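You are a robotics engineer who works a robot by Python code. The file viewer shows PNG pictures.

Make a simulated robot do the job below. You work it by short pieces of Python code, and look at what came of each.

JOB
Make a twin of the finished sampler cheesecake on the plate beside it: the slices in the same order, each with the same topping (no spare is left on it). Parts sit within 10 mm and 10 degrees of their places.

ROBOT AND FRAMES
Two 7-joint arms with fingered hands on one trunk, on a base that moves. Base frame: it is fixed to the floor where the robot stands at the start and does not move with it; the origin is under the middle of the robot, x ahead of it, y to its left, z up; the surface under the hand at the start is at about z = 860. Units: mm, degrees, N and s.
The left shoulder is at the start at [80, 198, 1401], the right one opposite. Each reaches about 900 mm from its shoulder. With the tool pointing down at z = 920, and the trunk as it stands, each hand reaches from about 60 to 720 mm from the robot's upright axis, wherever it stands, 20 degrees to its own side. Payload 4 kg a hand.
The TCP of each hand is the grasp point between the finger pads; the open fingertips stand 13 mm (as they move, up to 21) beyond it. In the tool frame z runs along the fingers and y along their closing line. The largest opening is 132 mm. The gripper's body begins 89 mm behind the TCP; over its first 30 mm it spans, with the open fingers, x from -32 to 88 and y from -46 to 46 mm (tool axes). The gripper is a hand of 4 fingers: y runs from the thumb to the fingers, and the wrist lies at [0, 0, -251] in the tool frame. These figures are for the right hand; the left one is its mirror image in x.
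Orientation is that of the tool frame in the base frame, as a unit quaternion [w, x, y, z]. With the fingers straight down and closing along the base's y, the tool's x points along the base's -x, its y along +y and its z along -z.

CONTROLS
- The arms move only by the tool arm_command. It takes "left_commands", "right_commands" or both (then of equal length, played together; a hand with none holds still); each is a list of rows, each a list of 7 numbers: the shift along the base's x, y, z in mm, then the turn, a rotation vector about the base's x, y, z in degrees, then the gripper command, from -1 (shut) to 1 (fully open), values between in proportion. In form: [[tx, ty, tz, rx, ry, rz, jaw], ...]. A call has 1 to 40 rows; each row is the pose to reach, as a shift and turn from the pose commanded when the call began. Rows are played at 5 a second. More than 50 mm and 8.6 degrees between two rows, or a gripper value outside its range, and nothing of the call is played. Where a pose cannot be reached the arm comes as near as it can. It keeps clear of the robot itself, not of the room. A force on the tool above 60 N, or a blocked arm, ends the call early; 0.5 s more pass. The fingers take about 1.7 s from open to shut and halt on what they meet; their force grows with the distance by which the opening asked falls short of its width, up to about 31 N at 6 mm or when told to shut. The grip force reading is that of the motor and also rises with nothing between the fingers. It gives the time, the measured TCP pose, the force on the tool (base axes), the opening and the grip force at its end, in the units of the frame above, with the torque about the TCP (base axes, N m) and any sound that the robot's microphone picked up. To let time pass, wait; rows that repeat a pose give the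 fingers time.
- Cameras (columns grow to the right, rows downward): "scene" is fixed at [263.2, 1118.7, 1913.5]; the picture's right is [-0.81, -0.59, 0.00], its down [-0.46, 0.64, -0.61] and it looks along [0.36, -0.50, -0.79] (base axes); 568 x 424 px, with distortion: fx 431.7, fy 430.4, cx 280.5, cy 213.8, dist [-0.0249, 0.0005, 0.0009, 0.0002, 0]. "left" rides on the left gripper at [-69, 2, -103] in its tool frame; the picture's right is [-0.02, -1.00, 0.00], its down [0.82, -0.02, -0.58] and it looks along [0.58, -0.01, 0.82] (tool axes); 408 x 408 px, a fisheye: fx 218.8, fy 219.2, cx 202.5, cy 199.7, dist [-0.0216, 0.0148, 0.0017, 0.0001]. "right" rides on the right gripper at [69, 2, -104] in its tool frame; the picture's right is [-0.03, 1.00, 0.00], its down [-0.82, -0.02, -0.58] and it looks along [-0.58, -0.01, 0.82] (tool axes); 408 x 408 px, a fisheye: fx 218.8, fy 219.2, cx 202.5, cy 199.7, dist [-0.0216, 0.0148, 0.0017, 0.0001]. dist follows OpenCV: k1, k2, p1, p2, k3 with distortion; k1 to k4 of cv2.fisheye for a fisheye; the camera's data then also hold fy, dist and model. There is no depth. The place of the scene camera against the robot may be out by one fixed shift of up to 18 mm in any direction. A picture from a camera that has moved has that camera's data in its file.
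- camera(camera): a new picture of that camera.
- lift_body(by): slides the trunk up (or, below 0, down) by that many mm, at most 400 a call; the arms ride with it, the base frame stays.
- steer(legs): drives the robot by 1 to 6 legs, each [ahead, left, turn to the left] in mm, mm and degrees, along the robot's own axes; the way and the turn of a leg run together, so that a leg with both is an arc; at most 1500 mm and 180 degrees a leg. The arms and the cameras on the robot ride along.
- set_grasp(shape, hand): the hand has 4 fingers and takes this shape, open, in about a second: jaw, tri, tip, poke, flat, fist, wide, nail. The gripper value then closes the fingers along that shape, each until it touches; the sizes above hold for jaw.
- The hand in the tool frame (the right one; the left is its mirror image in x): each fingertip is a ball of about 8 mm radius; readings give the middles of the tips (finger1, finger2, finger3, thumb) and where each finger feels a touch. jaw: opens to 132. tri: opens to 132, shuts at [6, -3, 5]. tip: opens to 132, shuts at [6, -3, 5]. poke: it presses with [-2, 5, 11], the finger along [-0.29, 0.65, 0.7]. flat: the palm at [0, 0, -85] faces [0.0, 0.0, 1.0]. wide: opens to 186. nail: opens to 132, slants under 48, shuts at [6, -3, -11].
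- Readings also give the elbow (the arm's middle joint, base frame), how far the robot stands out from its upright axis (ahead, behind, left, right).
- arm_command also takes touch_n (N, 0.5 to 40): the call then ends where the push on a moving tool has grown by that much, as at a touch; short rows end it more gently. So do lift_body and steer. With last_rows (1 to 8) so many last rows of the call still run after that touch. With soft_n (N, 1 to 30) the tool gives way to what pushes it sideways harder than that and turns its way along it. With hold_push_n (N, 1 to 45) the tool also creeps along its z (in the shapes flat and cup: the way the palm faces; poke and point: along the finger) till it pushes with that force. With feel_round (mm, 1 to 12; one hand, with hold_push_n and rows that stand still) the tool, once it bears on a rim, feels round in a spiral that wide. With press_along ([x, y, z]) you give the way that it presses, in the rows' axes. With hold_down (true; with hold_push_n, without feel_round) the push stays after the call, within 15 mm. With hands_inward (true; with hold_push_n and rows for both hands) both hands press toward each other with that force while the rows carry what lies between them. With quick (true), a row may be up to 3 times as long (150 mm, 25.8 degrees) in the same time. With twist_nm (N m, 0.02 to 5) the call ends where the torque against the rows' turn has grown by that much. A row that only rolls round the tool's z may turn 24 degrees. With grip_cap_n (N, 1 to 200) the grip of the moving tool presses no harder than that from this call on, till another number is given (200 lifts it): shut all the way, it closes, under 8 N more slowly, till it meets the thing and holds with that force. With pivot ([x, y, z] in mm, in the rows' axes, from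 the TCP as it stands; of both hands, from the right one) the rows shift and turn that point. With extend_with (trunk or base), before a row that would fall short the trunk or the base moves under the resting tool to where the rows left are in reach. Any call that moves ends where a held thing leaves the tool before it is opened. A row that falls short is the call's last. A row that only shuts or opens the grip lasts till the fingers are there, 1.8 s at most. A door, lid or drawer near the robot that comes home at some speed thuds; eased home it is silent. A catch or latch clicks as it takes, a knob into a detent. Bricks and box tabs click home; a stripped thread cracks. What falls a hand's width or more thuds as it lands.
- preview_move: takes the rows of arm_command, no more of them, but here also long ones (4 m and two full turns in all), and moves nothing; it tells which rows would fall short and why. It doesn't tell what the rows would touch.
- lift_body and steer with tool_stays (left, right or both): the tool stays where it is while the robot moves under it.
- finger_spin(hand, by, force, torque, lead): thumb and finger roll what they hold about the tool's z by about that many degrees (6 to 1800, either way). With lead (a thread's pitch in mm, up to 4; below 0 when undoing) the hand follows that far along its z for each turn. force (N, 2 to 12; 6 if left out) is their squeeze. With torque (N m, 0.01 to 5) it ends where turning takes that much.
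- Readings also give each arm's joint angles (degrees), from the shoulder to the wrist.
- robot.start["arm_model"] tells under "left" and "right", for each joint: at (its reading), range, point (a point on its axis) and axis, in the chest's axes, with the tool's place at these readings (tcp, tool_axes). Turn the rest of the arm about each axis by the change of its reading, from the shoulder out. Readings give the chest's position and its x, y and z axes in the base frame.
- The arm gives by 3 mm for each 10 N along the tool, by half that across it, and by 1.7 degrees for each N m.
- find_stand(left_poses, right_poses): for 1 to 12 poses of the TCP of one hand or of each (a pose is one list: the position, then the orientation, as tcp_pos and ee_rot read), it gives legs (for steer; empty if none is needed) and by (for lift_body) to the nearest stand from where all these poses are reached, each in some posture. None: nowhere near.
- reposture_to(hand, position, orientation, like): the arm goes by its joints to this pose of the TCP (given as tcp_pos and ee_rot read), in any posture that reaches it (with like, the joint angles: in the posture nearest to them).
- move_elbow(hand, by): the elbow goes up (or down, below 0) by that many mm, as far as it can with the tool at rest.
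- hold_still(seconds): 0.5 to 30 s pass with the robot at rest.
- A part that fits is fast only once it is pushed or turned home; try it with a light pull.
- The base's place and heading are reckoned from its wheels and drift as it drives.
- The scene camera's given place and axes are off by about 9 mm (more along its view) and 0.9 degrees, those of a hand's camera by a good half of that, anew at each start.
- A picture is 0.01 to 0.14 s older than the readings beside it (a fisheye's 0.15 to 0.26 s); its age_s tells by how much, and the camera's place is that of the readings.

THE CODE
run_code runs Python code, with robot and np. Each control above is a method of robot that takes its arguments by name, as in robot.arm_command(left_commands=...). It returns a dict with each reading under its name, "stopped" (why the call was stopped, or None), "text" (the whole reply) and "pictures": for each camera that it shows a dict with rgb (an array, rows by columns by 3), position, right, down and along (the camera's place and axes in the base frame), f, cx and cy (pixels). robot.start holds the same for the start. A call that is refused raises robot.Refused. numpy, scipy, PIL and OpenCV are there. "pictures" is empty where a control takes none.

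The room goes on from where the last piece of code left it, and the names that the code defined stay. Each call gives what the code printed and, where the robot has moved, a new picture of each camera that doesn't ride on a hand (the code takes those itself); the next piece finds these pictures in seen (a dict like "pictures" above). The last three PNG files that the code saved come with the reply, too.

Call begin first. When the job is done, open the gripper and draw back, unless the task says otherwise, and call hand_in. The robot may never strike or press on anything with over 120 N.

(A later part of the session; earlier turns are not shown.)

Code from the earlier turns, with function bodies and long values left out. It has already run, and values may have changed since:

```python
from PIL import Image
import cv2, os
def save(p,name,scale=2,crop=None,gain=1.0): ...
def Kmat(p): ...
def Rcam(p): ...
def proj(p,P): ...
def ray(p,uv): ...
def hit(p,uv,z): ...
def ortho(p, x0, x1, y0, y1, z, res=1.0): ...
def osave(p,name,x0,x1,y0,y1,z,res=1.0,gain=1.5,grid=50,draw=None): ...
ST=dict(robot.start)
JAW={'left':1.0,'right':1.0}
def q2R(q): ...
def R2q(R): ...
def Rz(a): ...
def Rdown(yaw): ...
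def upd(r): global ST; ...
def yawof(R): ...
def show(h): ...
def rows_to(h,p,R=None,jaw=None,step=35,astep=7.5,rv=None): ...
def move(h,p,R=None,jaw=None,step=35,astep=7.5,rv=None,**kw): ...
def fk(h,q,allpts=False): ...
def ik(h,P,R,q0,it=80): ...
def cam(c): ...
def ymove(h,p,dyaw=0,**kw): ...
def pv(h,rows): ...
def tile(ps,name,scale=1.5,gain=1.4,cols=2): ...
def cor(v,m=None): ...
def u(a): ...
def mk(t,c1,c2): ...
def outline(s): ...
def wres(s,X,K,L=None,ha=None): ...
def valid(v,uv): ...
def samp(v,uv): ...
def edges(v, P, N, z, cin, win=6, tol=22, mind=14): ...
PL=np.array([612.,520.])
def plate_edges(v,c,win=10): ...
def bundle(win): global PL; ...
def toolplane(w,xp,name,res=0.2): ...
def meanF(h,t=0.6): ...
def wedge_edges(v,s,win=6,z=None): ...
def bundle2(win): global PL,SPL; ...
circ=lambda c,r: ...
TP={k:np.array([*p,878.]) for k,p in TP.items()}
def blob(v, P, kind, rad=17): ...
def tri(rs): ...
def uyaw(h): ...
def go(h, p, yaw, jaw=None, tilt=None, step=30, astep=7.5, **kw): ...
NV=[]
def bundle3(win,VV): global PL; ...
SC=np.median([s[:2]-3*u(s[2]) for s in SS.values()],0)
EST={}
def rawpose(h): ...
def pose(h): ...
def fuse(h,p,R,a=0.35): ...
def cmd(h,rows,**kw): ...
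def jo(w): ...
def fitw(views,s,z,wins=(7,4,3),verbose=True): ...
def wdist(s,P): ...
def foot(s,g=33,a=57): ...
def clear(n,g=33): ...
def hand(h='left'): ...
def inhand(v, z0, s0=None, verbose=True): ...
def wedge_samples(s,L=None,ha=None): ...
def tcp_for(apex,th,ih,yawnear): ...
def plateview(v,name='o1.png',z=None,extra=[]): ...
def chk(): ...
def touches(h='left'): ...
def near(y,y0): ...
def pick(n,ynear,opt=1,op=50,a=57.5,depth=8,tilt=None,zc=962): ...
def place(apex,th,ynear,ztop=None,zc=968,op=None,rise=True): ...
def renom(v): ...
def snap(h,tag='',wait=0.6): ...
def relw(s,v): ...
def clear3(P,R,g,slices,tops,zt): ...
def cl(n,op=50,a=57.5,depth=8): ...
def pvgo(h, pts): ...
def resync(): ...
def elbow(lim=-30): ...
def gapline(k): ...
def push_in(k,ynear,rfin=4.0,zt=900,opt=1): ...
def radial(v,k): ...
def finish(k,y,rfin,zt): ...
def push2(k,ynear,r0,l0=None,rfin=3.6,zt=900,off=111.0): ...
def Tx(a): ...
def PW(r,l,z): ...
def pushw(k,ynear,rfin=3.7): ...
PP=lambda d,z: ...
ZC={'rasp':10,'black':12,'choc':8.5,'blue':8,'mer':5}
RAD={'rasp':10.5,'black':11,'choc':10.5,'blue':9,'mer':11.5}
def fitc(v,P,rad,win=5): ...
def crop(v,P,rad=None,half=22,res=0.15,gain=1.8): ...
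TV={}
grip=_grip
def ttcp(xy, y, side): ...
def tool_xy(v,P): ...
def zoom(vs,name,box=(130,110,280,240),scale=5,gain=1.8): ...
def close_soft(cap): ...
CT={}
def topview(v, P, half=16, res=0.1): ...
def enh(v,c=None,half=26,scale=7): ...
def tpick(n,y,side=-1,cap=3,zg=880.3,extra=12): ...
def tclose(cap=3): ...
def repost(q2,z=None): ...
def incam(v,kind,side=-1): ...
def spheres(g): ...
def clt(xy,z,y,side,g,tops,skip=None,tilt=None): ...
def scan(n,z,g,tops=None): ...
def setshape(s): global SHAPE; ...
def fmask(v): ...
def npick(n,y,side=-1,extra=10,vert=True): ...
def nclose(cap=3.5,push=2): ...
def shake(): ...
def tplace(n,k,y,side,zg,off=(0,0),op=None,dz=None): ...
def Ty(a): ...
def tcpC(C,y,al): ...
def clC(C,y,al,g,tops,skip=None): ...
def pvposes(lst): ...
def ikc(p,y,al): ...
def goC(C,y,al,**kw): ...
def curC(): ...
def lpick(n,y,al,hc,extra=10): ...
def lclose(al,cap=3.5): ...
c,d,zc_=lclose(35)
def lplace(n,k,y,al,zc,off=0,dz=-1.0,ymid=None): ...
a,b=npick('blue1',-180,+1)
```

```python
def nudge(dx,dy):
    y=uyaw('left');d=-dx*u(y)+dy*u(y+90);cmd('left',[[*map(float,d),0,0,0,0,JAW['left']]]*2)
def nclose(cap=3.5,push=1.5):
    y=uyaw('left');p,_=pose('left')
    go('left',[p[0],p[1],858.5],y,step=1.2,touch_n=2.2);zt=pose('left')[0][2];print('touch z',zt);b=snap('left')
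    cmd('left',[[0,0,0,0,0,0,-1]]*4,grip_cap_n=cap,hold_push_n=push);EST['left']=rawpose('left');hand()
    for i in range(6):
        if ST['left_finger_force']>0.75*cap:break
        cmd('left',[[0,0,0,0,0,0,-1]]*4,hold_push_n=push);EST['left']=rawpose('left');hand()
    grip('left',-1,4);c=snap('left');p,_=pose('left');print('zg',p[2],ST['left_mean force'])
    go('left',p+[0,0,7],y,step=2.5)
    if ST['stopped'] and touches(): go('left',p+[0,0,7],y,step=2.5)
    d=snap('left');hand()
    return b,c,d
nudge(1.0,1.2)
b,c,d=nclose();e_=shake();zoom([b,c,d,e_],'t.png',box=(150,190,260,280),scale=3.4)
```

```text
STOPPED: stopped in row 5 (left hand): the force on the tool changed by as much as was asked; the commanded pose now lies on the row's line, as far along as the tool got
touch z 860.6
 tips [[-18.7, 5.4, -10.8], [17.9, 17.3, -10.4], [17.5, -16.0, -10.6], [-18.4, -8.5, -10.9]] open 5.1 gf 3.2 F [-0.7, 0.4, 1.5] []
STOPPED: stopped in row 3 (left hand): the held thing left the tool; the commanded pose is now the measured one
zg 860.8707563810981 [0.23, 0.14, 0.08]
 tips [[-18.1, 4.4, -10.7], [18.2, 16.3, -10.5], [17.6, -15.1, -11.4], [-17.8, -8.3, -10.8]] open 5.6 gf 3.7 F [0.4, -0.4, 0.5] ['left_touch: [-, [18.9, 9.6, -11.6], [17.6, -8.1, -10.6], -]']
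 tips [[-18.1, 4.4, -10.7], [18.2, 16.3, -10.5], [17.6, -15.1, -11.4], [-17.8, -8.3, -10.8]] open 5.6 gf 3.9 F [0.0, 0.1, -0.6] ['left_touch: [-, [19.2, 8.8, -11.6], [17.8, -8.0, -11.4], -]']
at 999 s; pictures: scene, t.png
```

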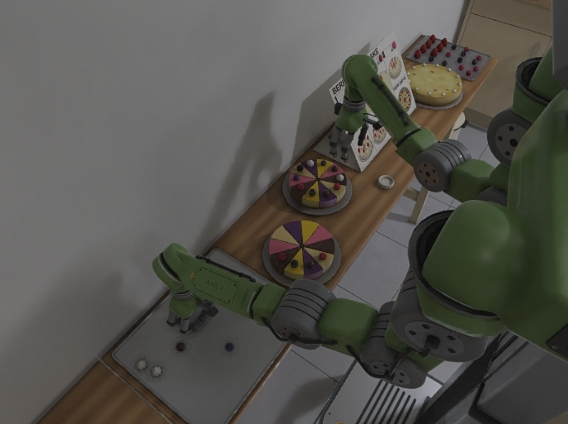

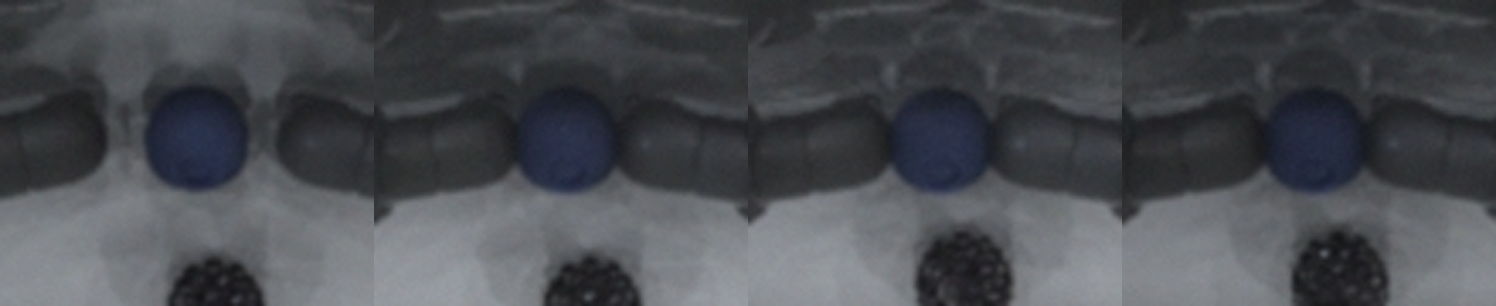

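```python
v=tplace('blue1',1,-54,+1,860.7,off=(0.5,0.5),dz=0.5);show('left')
for k in TP: TP[k][2]=864.7+ZC[k[:-1]]
for y in range(-275,21,10):
    R=Rdown(y);S=spheres(24.5)
    ym=[]
    for side in(-1,1):
        P=np.r_[ttcp(TP['mer2'],y,side),861.3];C=S[:,:3]@R.T+P
        rim=min(np.hypot(np.maximum(1037-C[:,1],0),np.maximum(C[:,2]-871,0))-S[:,3])
        ym.append((clt(TP['mer2'],861.3,y,side,24.5,TP,'mer2')[0],round(rim,1)))
    if max(min(a[1],b) for a,b in ym)>0: print(y,ym)
```

```text
clear (('rasp1', 21.0), 100)
 tips [[-18.1, 4.4, -10.7], [18.2, 16.3, -10.5], [17.6, -15.1, -11.4], [-17.8, -8.3, -10.8]] open 5.6 gf 3.3 F [-0.8, 0.7, 0.5] ['left_touch: [-, [19.1, 9.0, -11.0], [17.8, -8.5, -10.0], -]']
 tips [[-18.1, 4.4, -10.7], [18.2, 16.3, -10.5], [17.6, -15.1, -11.4], [-17.8, -8.3, -10.8]] open 5.6 gf 3.6 F [-0.1, -0.2, 0.8] ['left_touch: [-, [18.7, 8.6, -11.2], [17.8, -8.2, -11.3], -]']
z 0.6399999999999864 [0.05 0.08 0.23]
 tips [[-17.6, 19.9, -9.7], [17.3, 19.4, -10.7], [17.4, -19.9, -10.8], [-18.1, -20.8, -10.9]] open 23.7 gf 0.1 F [0.5, 0.8, -0.4] []
blue1 err [1.2 0.2] 9.003561143882365 0.017559524450748043
left p [633.  625.7 965. ] yaw -53.9 z [-0.    -0.001 -1.   ] F [-0.6, 0.4, 0.2] open 47.5 gf 0.1 q [-22.3, -23.2, 96.5, 20.5, 38.2, -114.9, 96.2] elb [345.9, 740.5, 1234.4]
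-135 [(('mer1', -17.2), np.float64(-7.0)), (('choc1', 4.9), np.float64(0.2))]
-125 [(('mer1', -13.5), np.float64(-7.0)), (('mer1', 10.2), np.float64(3.2))]
-115 [(('mer1', -8.2), np.float64(-7.0)), (('mer1', 4.9), np.float64(8.4))]
at 1025 s; pictures: scene, t.png, o1.png
```

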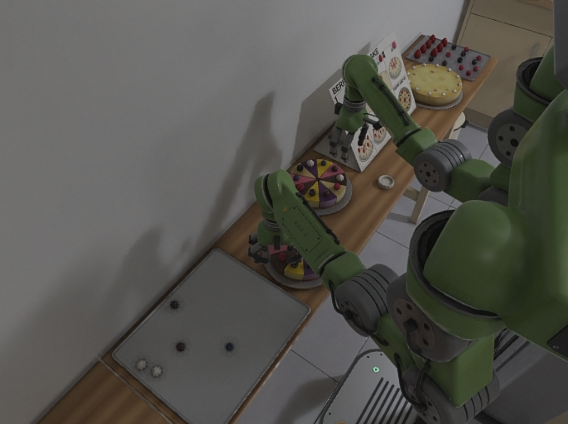

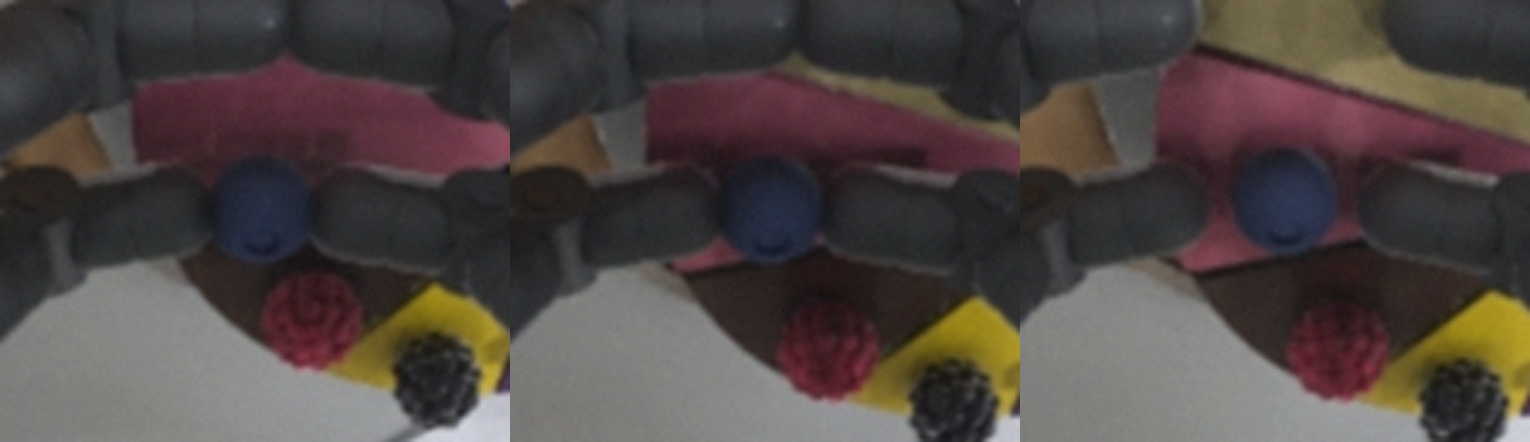

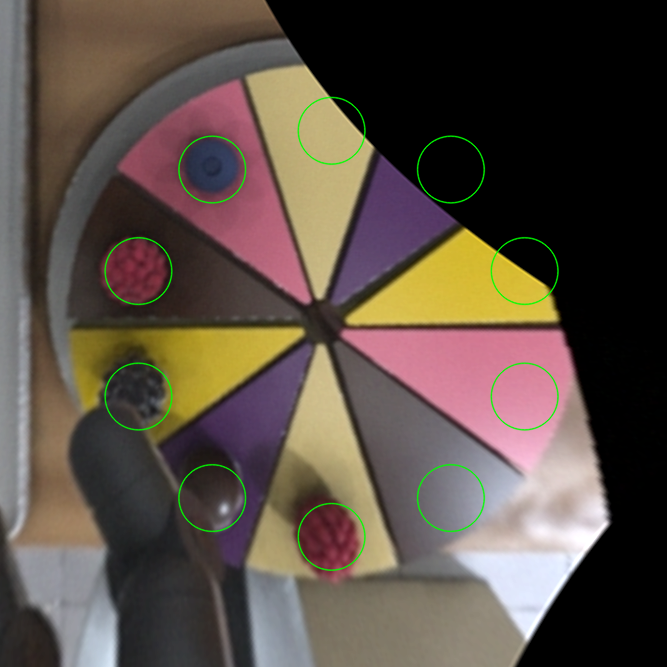

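```python
go('left',[680,760,965],-90);go('left',[735,938,900],-90);chk();vm=snap('left');show('left')
def star(v,P,name=None):
    w=cor(v);an=np.arange(0,360,3.);rs=np.arange(9.5,12.6,0.5)
    I=np.array([[samp(w,proj(w,[[*(P[:2]+r*u(a)),P[2]]]))[0].mean() for a in an] for r in rs]).mean(0)
    F=[(m,np.sum((I-I.mean())*np.exp(1j*m*np.radians(an)))) for m in range(5,13)]
    print([(m,int(abs(f)/60*10)/10) for m,f in F]);f=dict(F)[8];return np.degrees(np.angle(f))/8%45
ims=[]
for k in('mer2','mer1'):
    P,r,e=fitc(vm,TP[k],11.5,3);print(k,P,TP[k],r,e,'phase',star(vm,TP[k]));ims.append(topview(vm,TP[k]))
for k in(6,9):
    P=np.r_[SC+67*u(36*k),917.3]
    for i in(10,14): print('sampler',k,star(NV[i],P))
    ims.append(topview(NV[10],P))
Image.fromarray(np.hstack(ims)).save('o1.png')
```

```text
left p [735.4 939.2 900.2] yaw -90.0 z [-0.001 -0.    -1.   ] F [-0.2, -0.5, 0.2] open 43.6 gf 0.0 q [17.9, 12.9, 55.5, 17.9, 32.7, -104.1, 14.5] elb [443.9, 846.3, 1208.7]
[(5, 1.9), (6, 1.0), (7, 0.6), (8, 0.7), (9, 0.3), (10, 0.2), (11, 0.1), (12, 0.2)]
mer2 [ 714.25183782 1002.37896583  869.7       ] [ 714.80098357 1003.36619694  869.7       ] 11.41698887564558 0.5225551966406909 phase 37.221248558427305
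[(5, 1.5), (6, 0.5), (7, 1.2), (8, 0.6), (9, 0.6), (10, 0.3), (11, 0.4), (12, 0.6)]
mer1 [ 756.03038431 1011.28055276  869.7       ] [ 755.83820199 1011.76362929  869.7       ] 11.891356712120889 0.49283482399417355 phase 37.90028796737032
[(5, 1.3), (6, 1.6), (7, 4.2), (8, 13.8), (9, 11.7), (10, 4.9), (11, 1.0), (12, 0.7)]
sampler 6 3.9498884754892036
[(5, 1.2), (6, 1.0), (7, 8.0), (8, 11.1), (9, 14.0), (10, 8.3), (11, 1.6), (12, 0.2)]
sampler 6 3.608859521033049
[(5, 4.6), (6, 3.0), (7, 3.3), (8, 10.5), (9, 5.8), (10, 2.0), (11, 2.7), (12, 0.3)]
sampler 9 8.019532751035468
[(5, 1.9), (6, 7.5), (7, 0.9), (8, 7.6), (9, 7.2), (10, 1.6), (11, 1.8), (12, 0.4)]
sampler 9 8.694665319735677
at 1029 s; pictures: scene, o1.png
```

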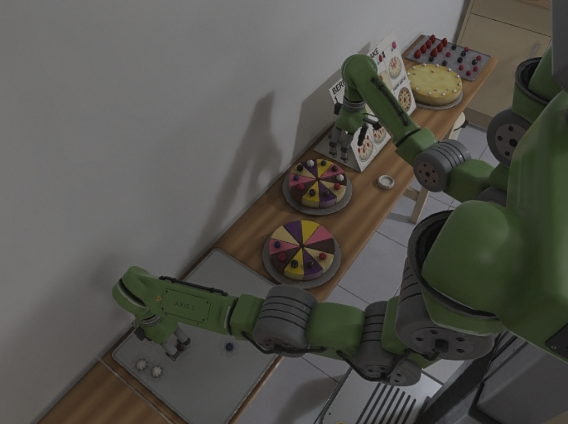

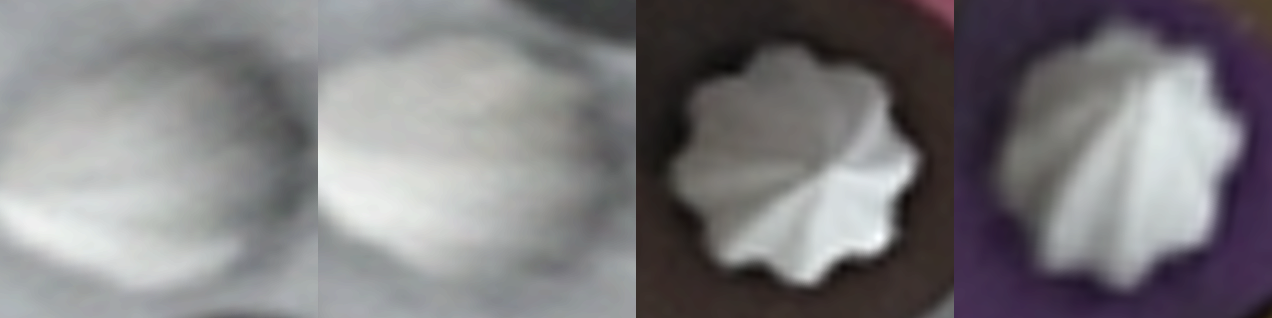

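```python
go('left',[735,950,920],-180);go('left',[790,1007,900],-180,step=15);chk();vm=snap('left');show('left')
ims=[]
for k in('mer2','mer1'):
    P,r,e=fitc(vm,TP[k],11.5,3);print(k,P,TP[k],r,e,'phase',star(vm,TP[k]),star(TV[k],TP[k]))
    for v in(vm,TV[k]):
        im=ortho(cor(v),TP[k][0]-18,TP[k][0]+18,TP[k][1]-18,TP[k][1]+18,TP[k][2],0.1).astype(float).mean(2)[:358,:358]
        lo,hi=np.percentile(im,[0.5,99.5]);ims.append(np.clip((im-lo)/(hi-lo)*255,0,255).astype(np.uint8))
Image.fromarray(np.hstack(ims)).save('o1.png')
```

```text
left p [ 790.9 1005.2  899.5] yaw 179.9 z [ 0.    -0.001 -1.   ] F [0.4, 0.1, 0.2] open 43.6 gf 0.1 q [22.3, 47.7, 15.6, 16.0, 28.7, -94.7, -84.2] elb [516.4, 890.9, 1243.6]
[(5, 0.3), (6, 0.3), (7, 0.9), (8, 9.3), (9, 3.5), (10, 1.3), (11, 0.1), (12, 0.4)]
[(5, 0.6), (6, 0.6), (7, 3.6), (8, 3.5), (9, 2.7), (10, 1.7), (11, 0.9), (12, 1.0)]
mer2 [ 714.8492794  1003.25029922  869.7       ] [ 714.80098357 1003.36619694  869.7       ] 11.086218387988563 0.5275401127340231 phase 4.204411232455497 5.759711682605991
[(5, 0.4), (6, 0.9), (7, 7.4), (8, 5.2), (9, 1.7), (10, 0.6), (11, 0.2), (12, 0.4)]
[(5, 0.6), (6, 1.3), (7, 1.4), (8, 8.8), (9, 1.7), (10, 0.1), (11, 0.1), (12, 0.0)]
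mer1 [ 756.47616755 1013.00467039  869.7       ] [ 755.83820199 1011.76362929  869.7       ] 11.10061972194796 0.4097837549426231 phase 38.495553047631226 40.16615432065434
at 1035 s; pictures: scene, o1.png
```

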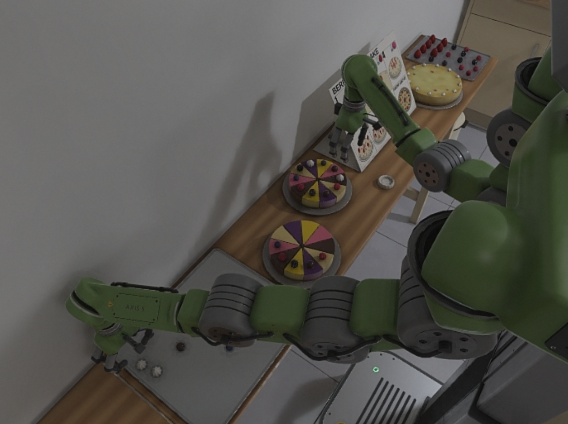

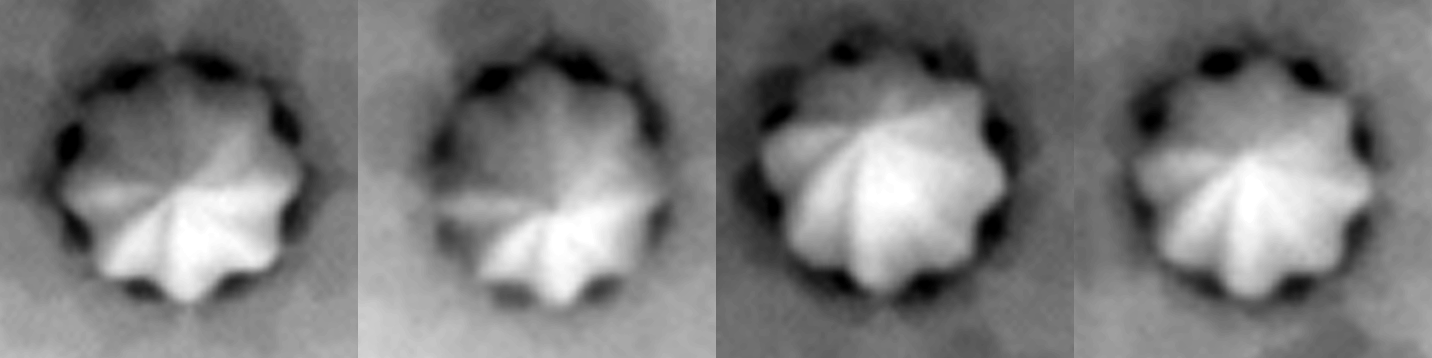

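```python
TP['mer1'][:2]=[756.1,1012.2];RAD['mer']=11.6
print(clt(PL+67*u(216),908.6,-71.7,+1,23,CT),clt(PL+67*u(216),908.6,-26.7,+1,23,CT))
go('left',[740,990,905],-150,jaw=jo(32));chk()
a,b=npick('mer2',-117,+1,extra=8,vert=False);zoom([a,b],'t.png',box=(130,170,280,300))
```

```text
(('rasp2', 23.6), 228) (('rasp2', 9.2), 175)
clear (('mer1', 6.6), 92)
down [16.5  1.8 -4.2] 11.784892149957788 0.7094063807935527 None
left p [706.8 987.2 865.5] yaw -116.9 z [-0.001 -0.    -1.   ] F [0.4, -0.3, -0.4] open 31.4 gf 0.0 q [24.2, 12.9, 46.6, 24.6, 31.4, -101.2, -19.8] elb [433.4, 862.8, 1184.6]
at 1042 s; pictures: scene, t.png
```

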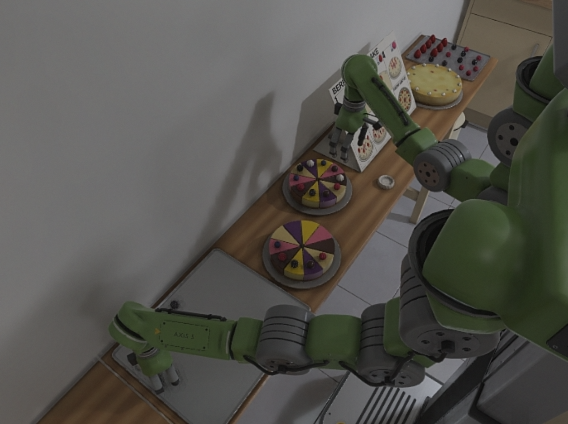

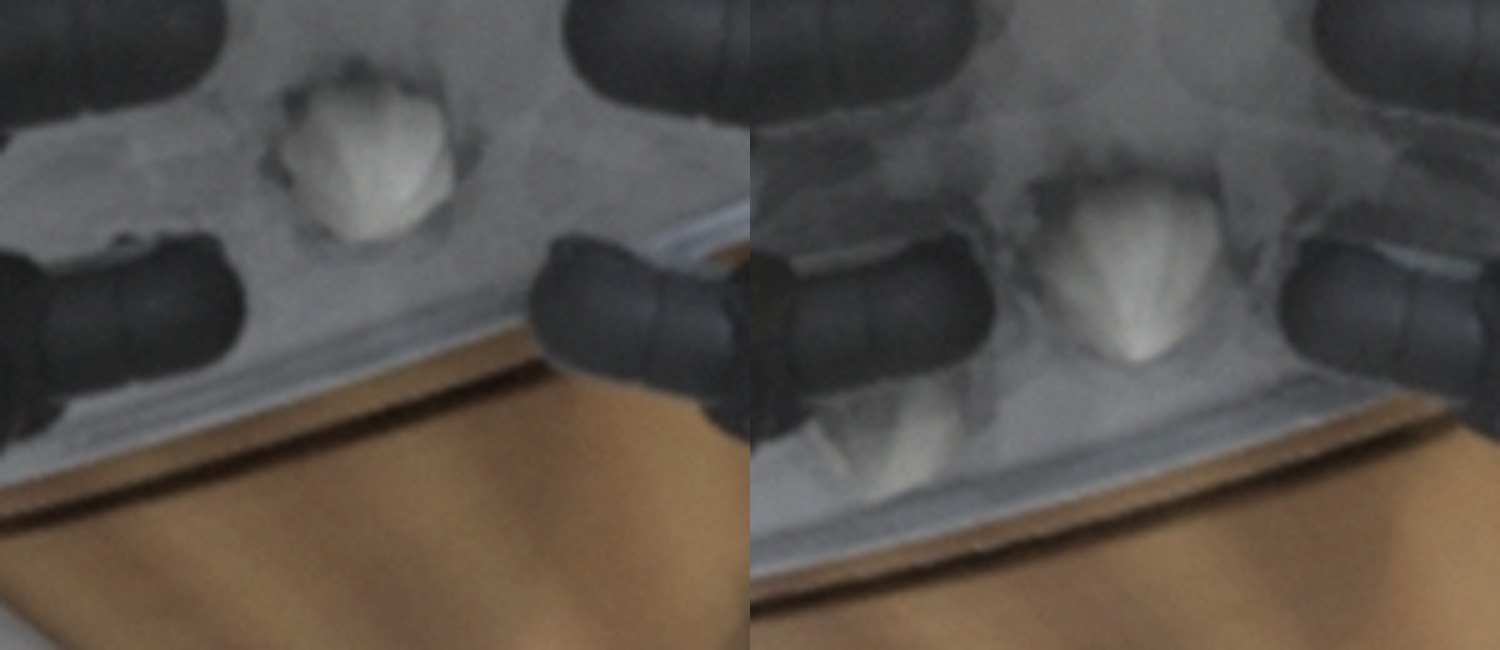

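```python
nudge(0,1.0)
b,c,d=nclose(3.5,2);zoom([b,c,d],'t.png',box=(150,190,260,280),scale=4.5)
```

```text
STOPPED: stopped in row 6 (left hand): the force on the tool changed by as much as was asked; the commanded pose now lies on the row's line, as far along as the tool got
touch z 861.1
 tips [[-18.0, 3.6, -11.5], [18.3, 18.0, -10.9], [17.6, -17.6, -10.5], [-18.2, -8.2, -11.3]] open 6.7 gf 3.8 F [0.3, -0.8, 2.4] ['left_touch: [-, [18.5, 11.5, -9.8], [18.3, -12.1, -9.8], -]']
zg 860.2259229685174 [-0.41, 0.46, 2.24]
STOPPED: stopped in row 3 (left hand): the held thing left the tool; the commanded pose is now the measured one
 tips [[-18.0, 3.6, -11.5], [18.3, 18.0, -10.9], [18.6, -17.6, -11.0], [-18.2, -8.2, -11.3]] open 6.8 gf 3.5 F [-0.2, 0.2, 0.0] ['left_touch: [-, [18.7, 11.3, -10.2], [18.7, -10.4, -10.8], -]']
at 1055 s; pictures: scene, t.png
```

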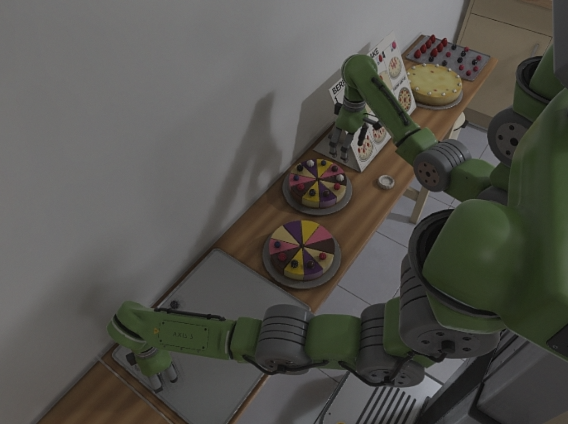

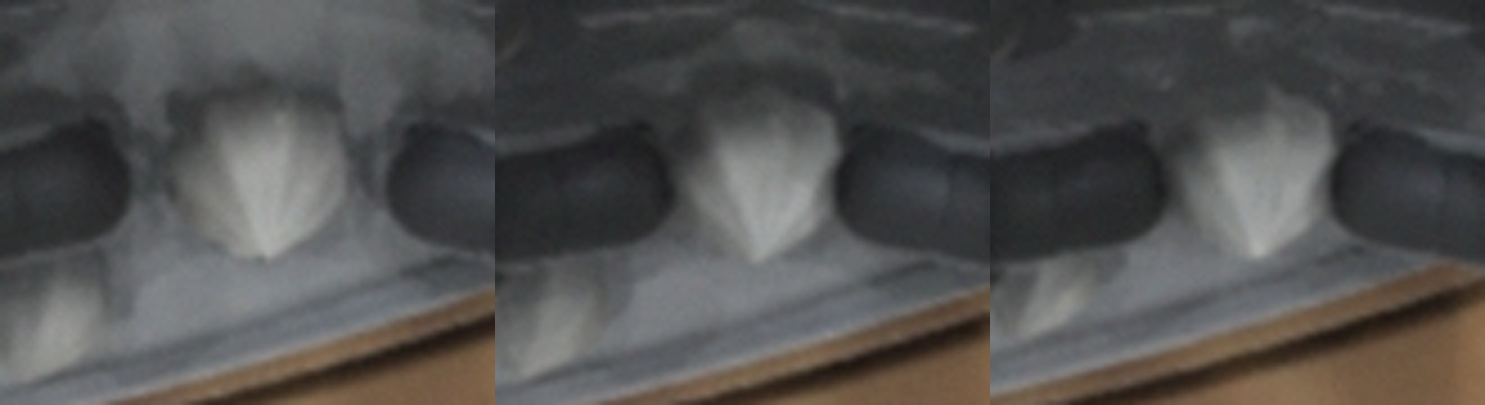

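```python
def test(dx,dy):
    j=JAW['left'];cmd('left',[[dx*f,dy*f,0,0,0,0,j] for f in(0.5,1,0.3,0,0.5,1,0,0)]);chk();v=snap('left');hand();return v
e_=test(-6,0);zoom([d,e_],'t2.png',box=(150,190,260,280),scale=4.5)
def held_same(v1,v2,box=(190,210,222,250)):
    A=[v['rgb'][box[1]:box[3],box[0]:box[2]].astype(np.float32).mean(2) for v in(v1,v2)]
    s,_=cv2.phaseCorrelate(A[0],A[1],cv2.createHanningWindow(A[0].shape[::-1],cv2.CV_32F));return np.round(s,2)
print(held_same(d,e_));assert touches() and np.abs(held_same(d,e_)).max()<1.2
v=tplace('mer2',6,-72.7,+1,860.8,off=(0,0),dz=0.5);show('left')
print(star(v,CT['mer2']))
```

```text
tips [[-18.0, 3.6, -11.5], [18.3, 18.0, -10.9], [18.6, -17.6, -11.0], [-18.2, -8.2, -11.3]] open 6.8 gf 3.4 F [-0.2, -0.8, 0.2] ['left_touch: [-, [19.2, 10.7, -11.3], [17.8, -11.7, -10.5], -]']
[ 0.05 -0.09]
clear (('rasp2', 23.7), 228)
 tips [[-18.0, 3.6, -11.5], [18.3, 18.0, -10.9], [18.6, -17.6, -11.0], [-18.2, -8.2, -11.3]] open 6.8 gf 2.9 F [-0.2, 0.1, -0.5] ['left_touch: [-, [18.6, 11.3, -10.1], [17.2, -11.7, -10.1], -]']
 tips [[-18.0, 3.6, -11.5], [18.3, 18.0, -10.9], [18.6, -17.6, -11.0], [-18.2, -8.2, -11.3]] open 6.8 gf 3.5 F [-0.6, -0.6, 1.0] ['left_touch: [-, [18.8, 11.2, -10.9], [18.4, -11.1, -9.4], -]']
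z 0.5 [ 0.07 -0.3   0.05]
 tips [[-18.2, 23.1, -10.7], [18.1, 23.0, -10.4], [19.1, -23.0, -10.5], [-17.4, -22.9, -11.5]] open 28.2 gf 0.0 F [0.3, 0.2, -0.5] []
mer2 err [ 1. -2.] 11.383912921406232 0.5427520648803235
left p [544.8 557.3 965.4] yaw -72.7 z [-0.003 -0.002 -1.   ] F [-1.0, 0.7, 0.0] open 47.5 gf 0.1 q [-37.1, -37.0, 96.3, 38.0, 41.5, -120.3, 95.3] elb [298.6, 742.8, 1213.5]
[(5, 1.1), (6, 0.1), (7, 0.3), (8, 21.0), (9, 8.7), (10, 3.3), (11, 0.5), (12, 0.7)]
4.968500055417952
at 1088 s; pictures: scene, t2.png, t.png, o1.png
```

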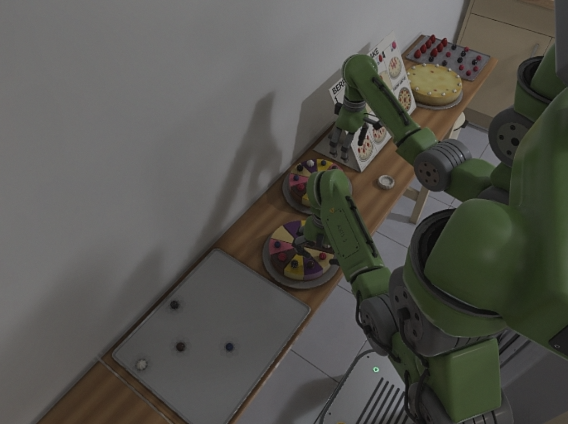

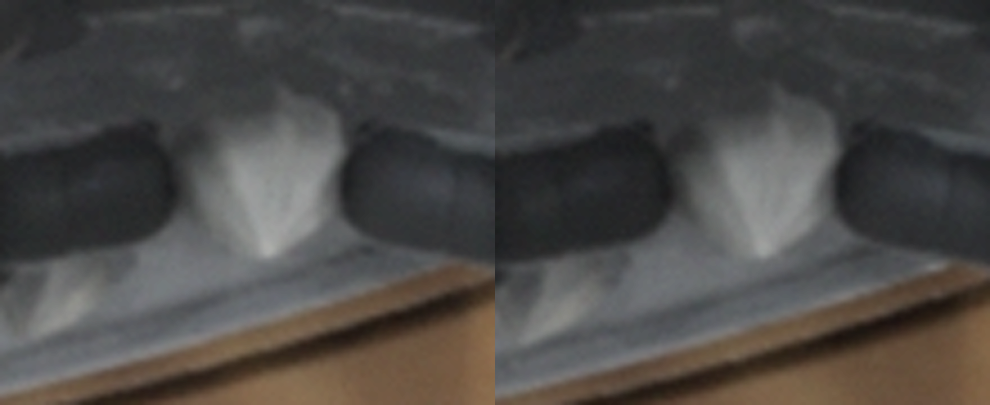

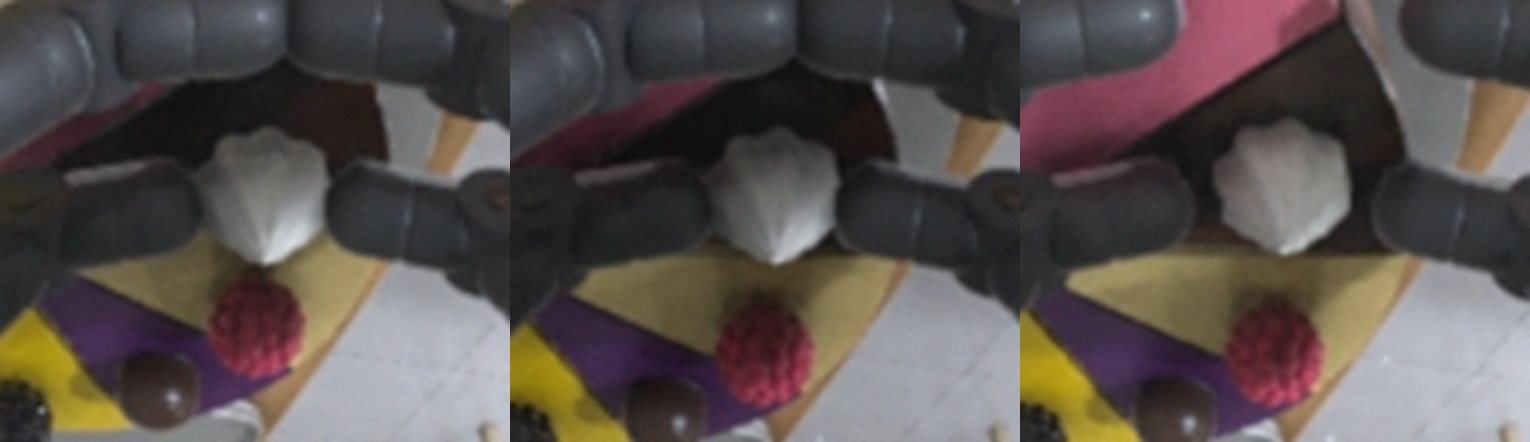

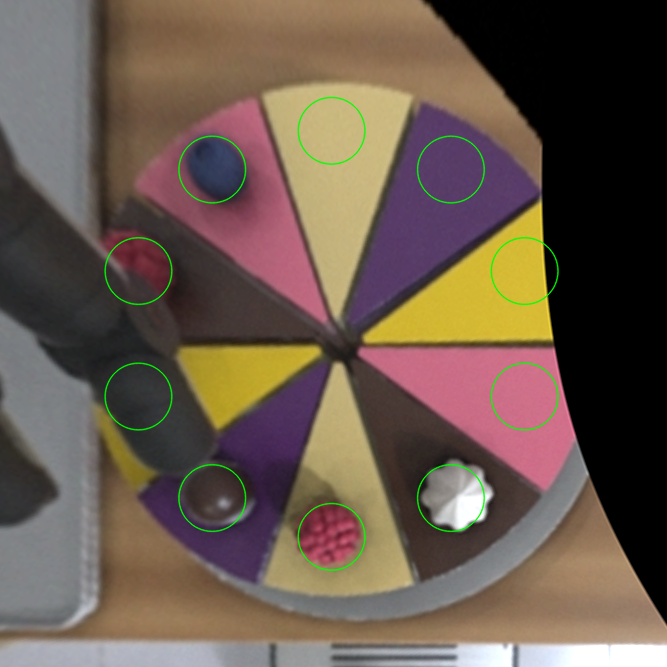

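```python
print(clt(PL+67*u(252),908.6,-198,-1,22,CT))
a,b=npick('choc1',-190,-1);zoom([a,b],'t.png')
```

```text
(('mer2', 17.5), 183)
clear (('mer1', 29.4), 70)
vert [711.2 925.2 871.7] [711.5 925.5 871.7] 10.2 0.09
down [-18.7  -1.7  -5.9] 10.725973764758661 0.22047164823498466 None
left p [728.8 921.4 865.8] yaw 170.1 z [ 0.001  0.002 -1.   ] F [0.6, -0.2, 0.3] open 31.2 gf 0.1 q [16.0, 13.5, 37.9, 36.9, 33.8, -106.9, -81.9] elb [436.9, 835.2, 1161.9]
at 1099 s; pictures: scene, t.png
```

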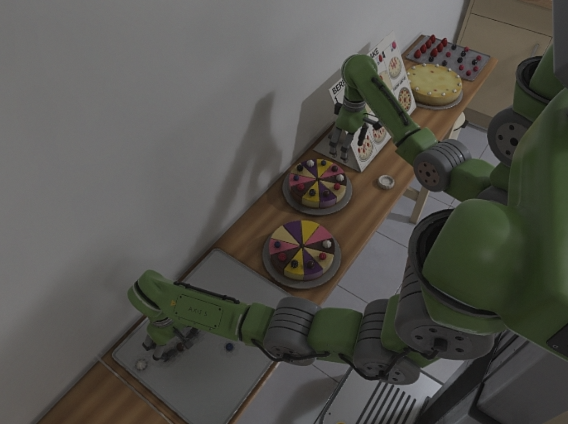

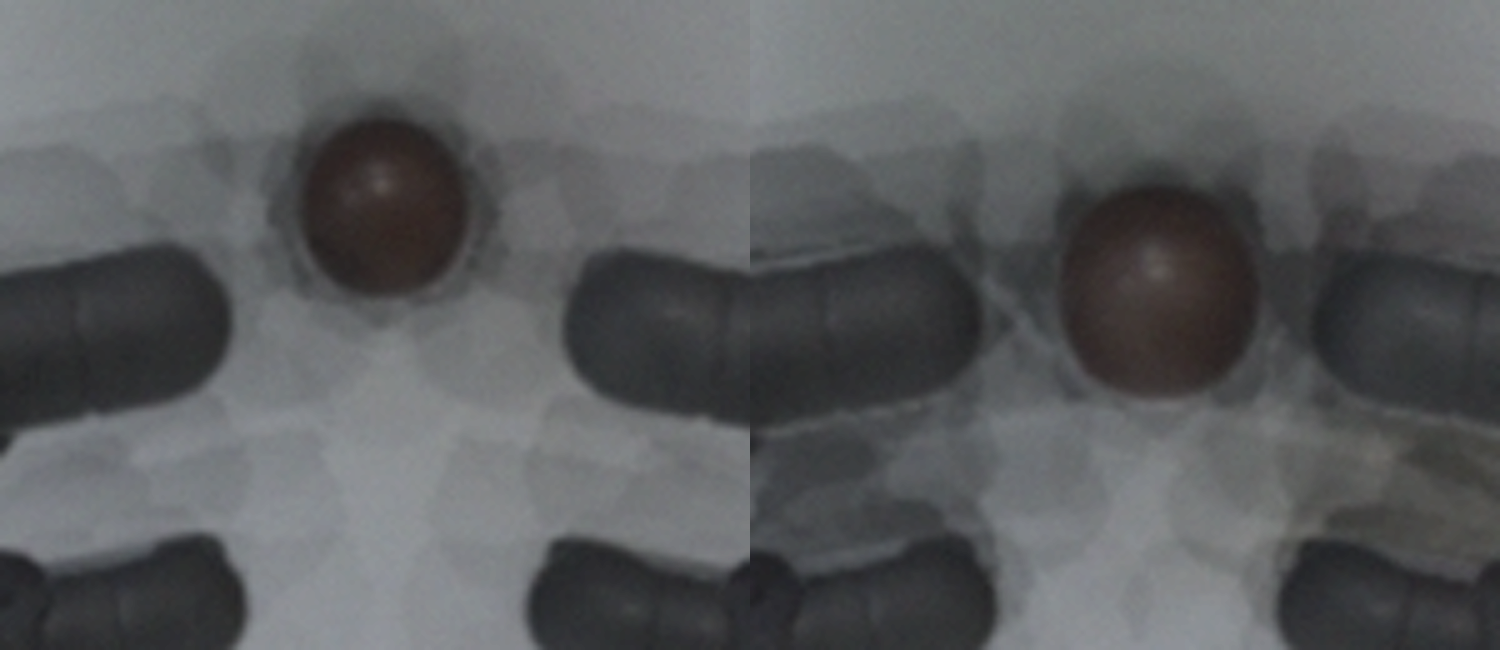

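```python
nudge(-0.6,-1.2)
b,c,d=nclose(3.5,2);e_=test(-6,0);zoom([b,c,d,e_],'t2.png',box=(150,130,260,220),scale=3.4)
s_=held_same(d,e_,(192,155,224,195));print(s_);assert touches() and np.abs(s_).max()<1.2
import re
tt=[float(x) for x in re.findall(r'-?\d+\.\d+',touches())];tt=np.reshape(tt,(-1,3));print(tt.mean(0));assert tt[:,2].mean()<-9.3 and abs(abs(tt[:,0].mean())-18)<1.8
v=tplace('choc1',7,-198,-1,860.8,off=(0,0),dz=0.5);show('left')
```

```text
STOPPED: stopped in row 7 (left hand): the force on the tool changed by as much as was asked; the commanded pose now lies on the row's line, as far along as the tool got
touch z 862.2
 tips [[-17.9, 16.9, -11.6], [18.4, 7.9, -11.1], [18.0, -5.7, -10.7], [-18.2, -20.5, -11.2]] open 11.5 gf 1.8 F [-0.1, -0.9, 2.2] []
 tips [[-17.5, 16.1, -11.2], [18.4, 7.9, -11.1], [17.5, -5.1, -10.5], [-18.3, -16.9, -11.4]] open 8.2 gf 3.6 F [0.1, 1.0, 1.1] ['left_touch: [[-18.6, 10.0, -11.2], -, -, [-18.3, -10.4, -9.0]]']
zg 861.5526794580938 [-0.24, 0.83, 2.03]
 tips [[-17.5, 16.1, -11.2], [18.4, 7.9, -11.1], [17.5, -5.1, -10.5], [-18.3, -16.9, -11.4]] open 7.7 gf 3.2 F [-0.5, 0.2, -0.1] ['left_touch: [[-18.9, 9.8, -10.7], -, -, [-18.4, -11.1, -11.8]]']
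 tips [[-17.5, 16.1, -11.2], [18.4, 7.9, -11.1], [17.5, -5.1, -10.5], [-18.3, -16.9, -11.4]] open 7.7 gf 3.4 F [-0.3, 0.1, 0.4] ['left_touch: [[-18.6, 10.1, -10.6], -, -, [-17.2, -12.0, -10.4]]']
[0.11 0.06]
[-17.9   -0.95 -10.5 ]
clear (('mer2', 17.5), 183)
 tips [[-17.5, 16.1, -11.2], [18.4, 7.9, -11.1], [17.5, -5.1, -10.5], [-18.3, -16.9, -11.4]] open 7.7 gf 3.5 F [-0.1, 0.5, 0.0] ['left_touch: [[-19.0, 9.4, -11.3], -, -, [-18.8, -10.8, -10.7]]']
 tips [[-17.5, 16.1, -11.2], [18.4, 7.9, -11.1], [17.5, -5.1, -10.5], [-18.3, -16.9, -11.4]] open 7.7 gf 3.6 F [-0.4, -0.1, 0.0] ['left_touch: [[-18.7, 10.0, -11.2], -, -, [-18.7, -11.2, -10.8]]']
z 0.6050000000000182 [ 0.14 -0.18  0.37]
 tips [[-17.7, 21.8, -9.7], [18.0, 22.2, -11.2], [18.3, -21.4, -11.0], [-17.9, -21.7, -10.8]] open 26.2 gf 0.0 F [-0.3, 0.5, 0.6] []
choc1 err [-0.5  0.2] 10.524557479824102 0.18464264304615519
left p [665.9 446.5 964.9] yaw 162.1 z [-0.001  0.001 -1.   ] F [0.1, 0.5, -0.9] open 43.9 gf 0.1 q [-38.9, 18.7, 52.5, 24.3, 39.4, -117.5, -29.6] elb [422.4, 639.7, 1224.9]
at 1135 s; pictures: scene, t2.png, t.png, o1.png
```

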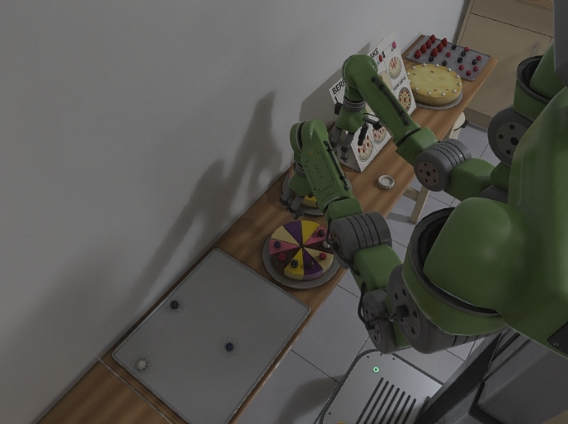

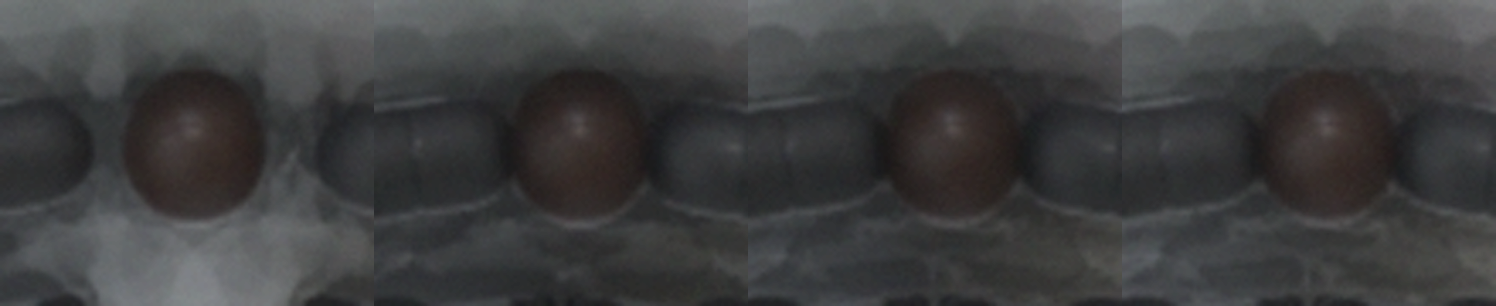

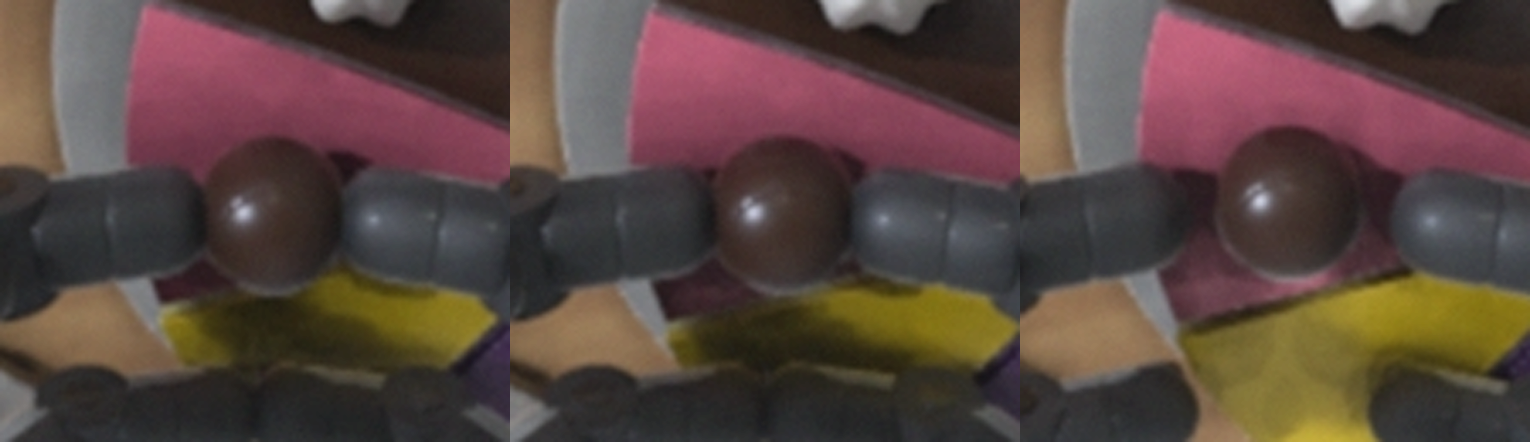

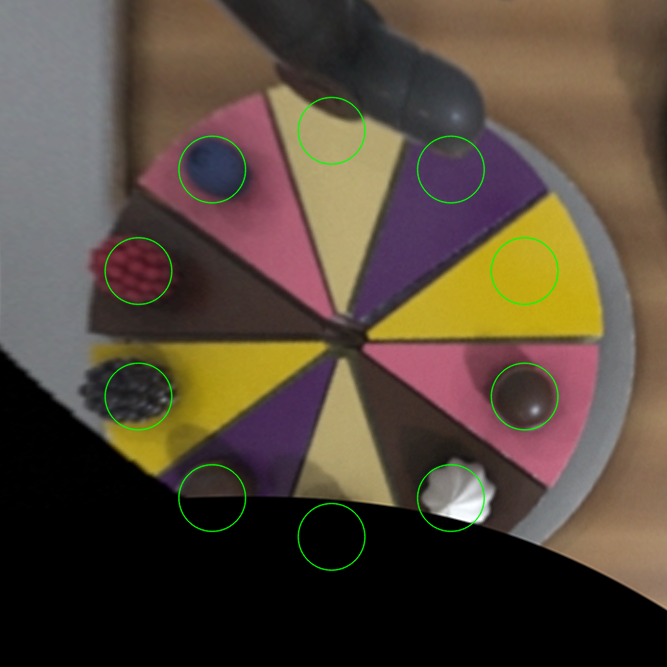

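```python
print(clt(PL+67*u(288),908.6,-162,-1,20.5,CT))
a,b=npick('blue2',-175,-1);zoom([a,b],'t.png')
```

```text
(('choc1', 20.7), 141)
clear (('black2', 128.5), 169)
vert [614.2 855.3 872.7] [612.6 856.3 872.7] 9.0 0.17
down [-18.2  -1.3  -6.4] 9.065432139028294 0.12435239422764255 None
left p [631.3 856.9 866.3] yaw -175.1 z [ 0.001 -0.    -1.   ] F [0.9, 0.1, -0.3] open 27.8 gf 0.0 q [11.1, -20.9, 64.3, 47.8, 36.0, -110.8, -60.6] elb [328.4, 796.2, 1150.1]
at 1145 s; pictures: scene, t.png
```

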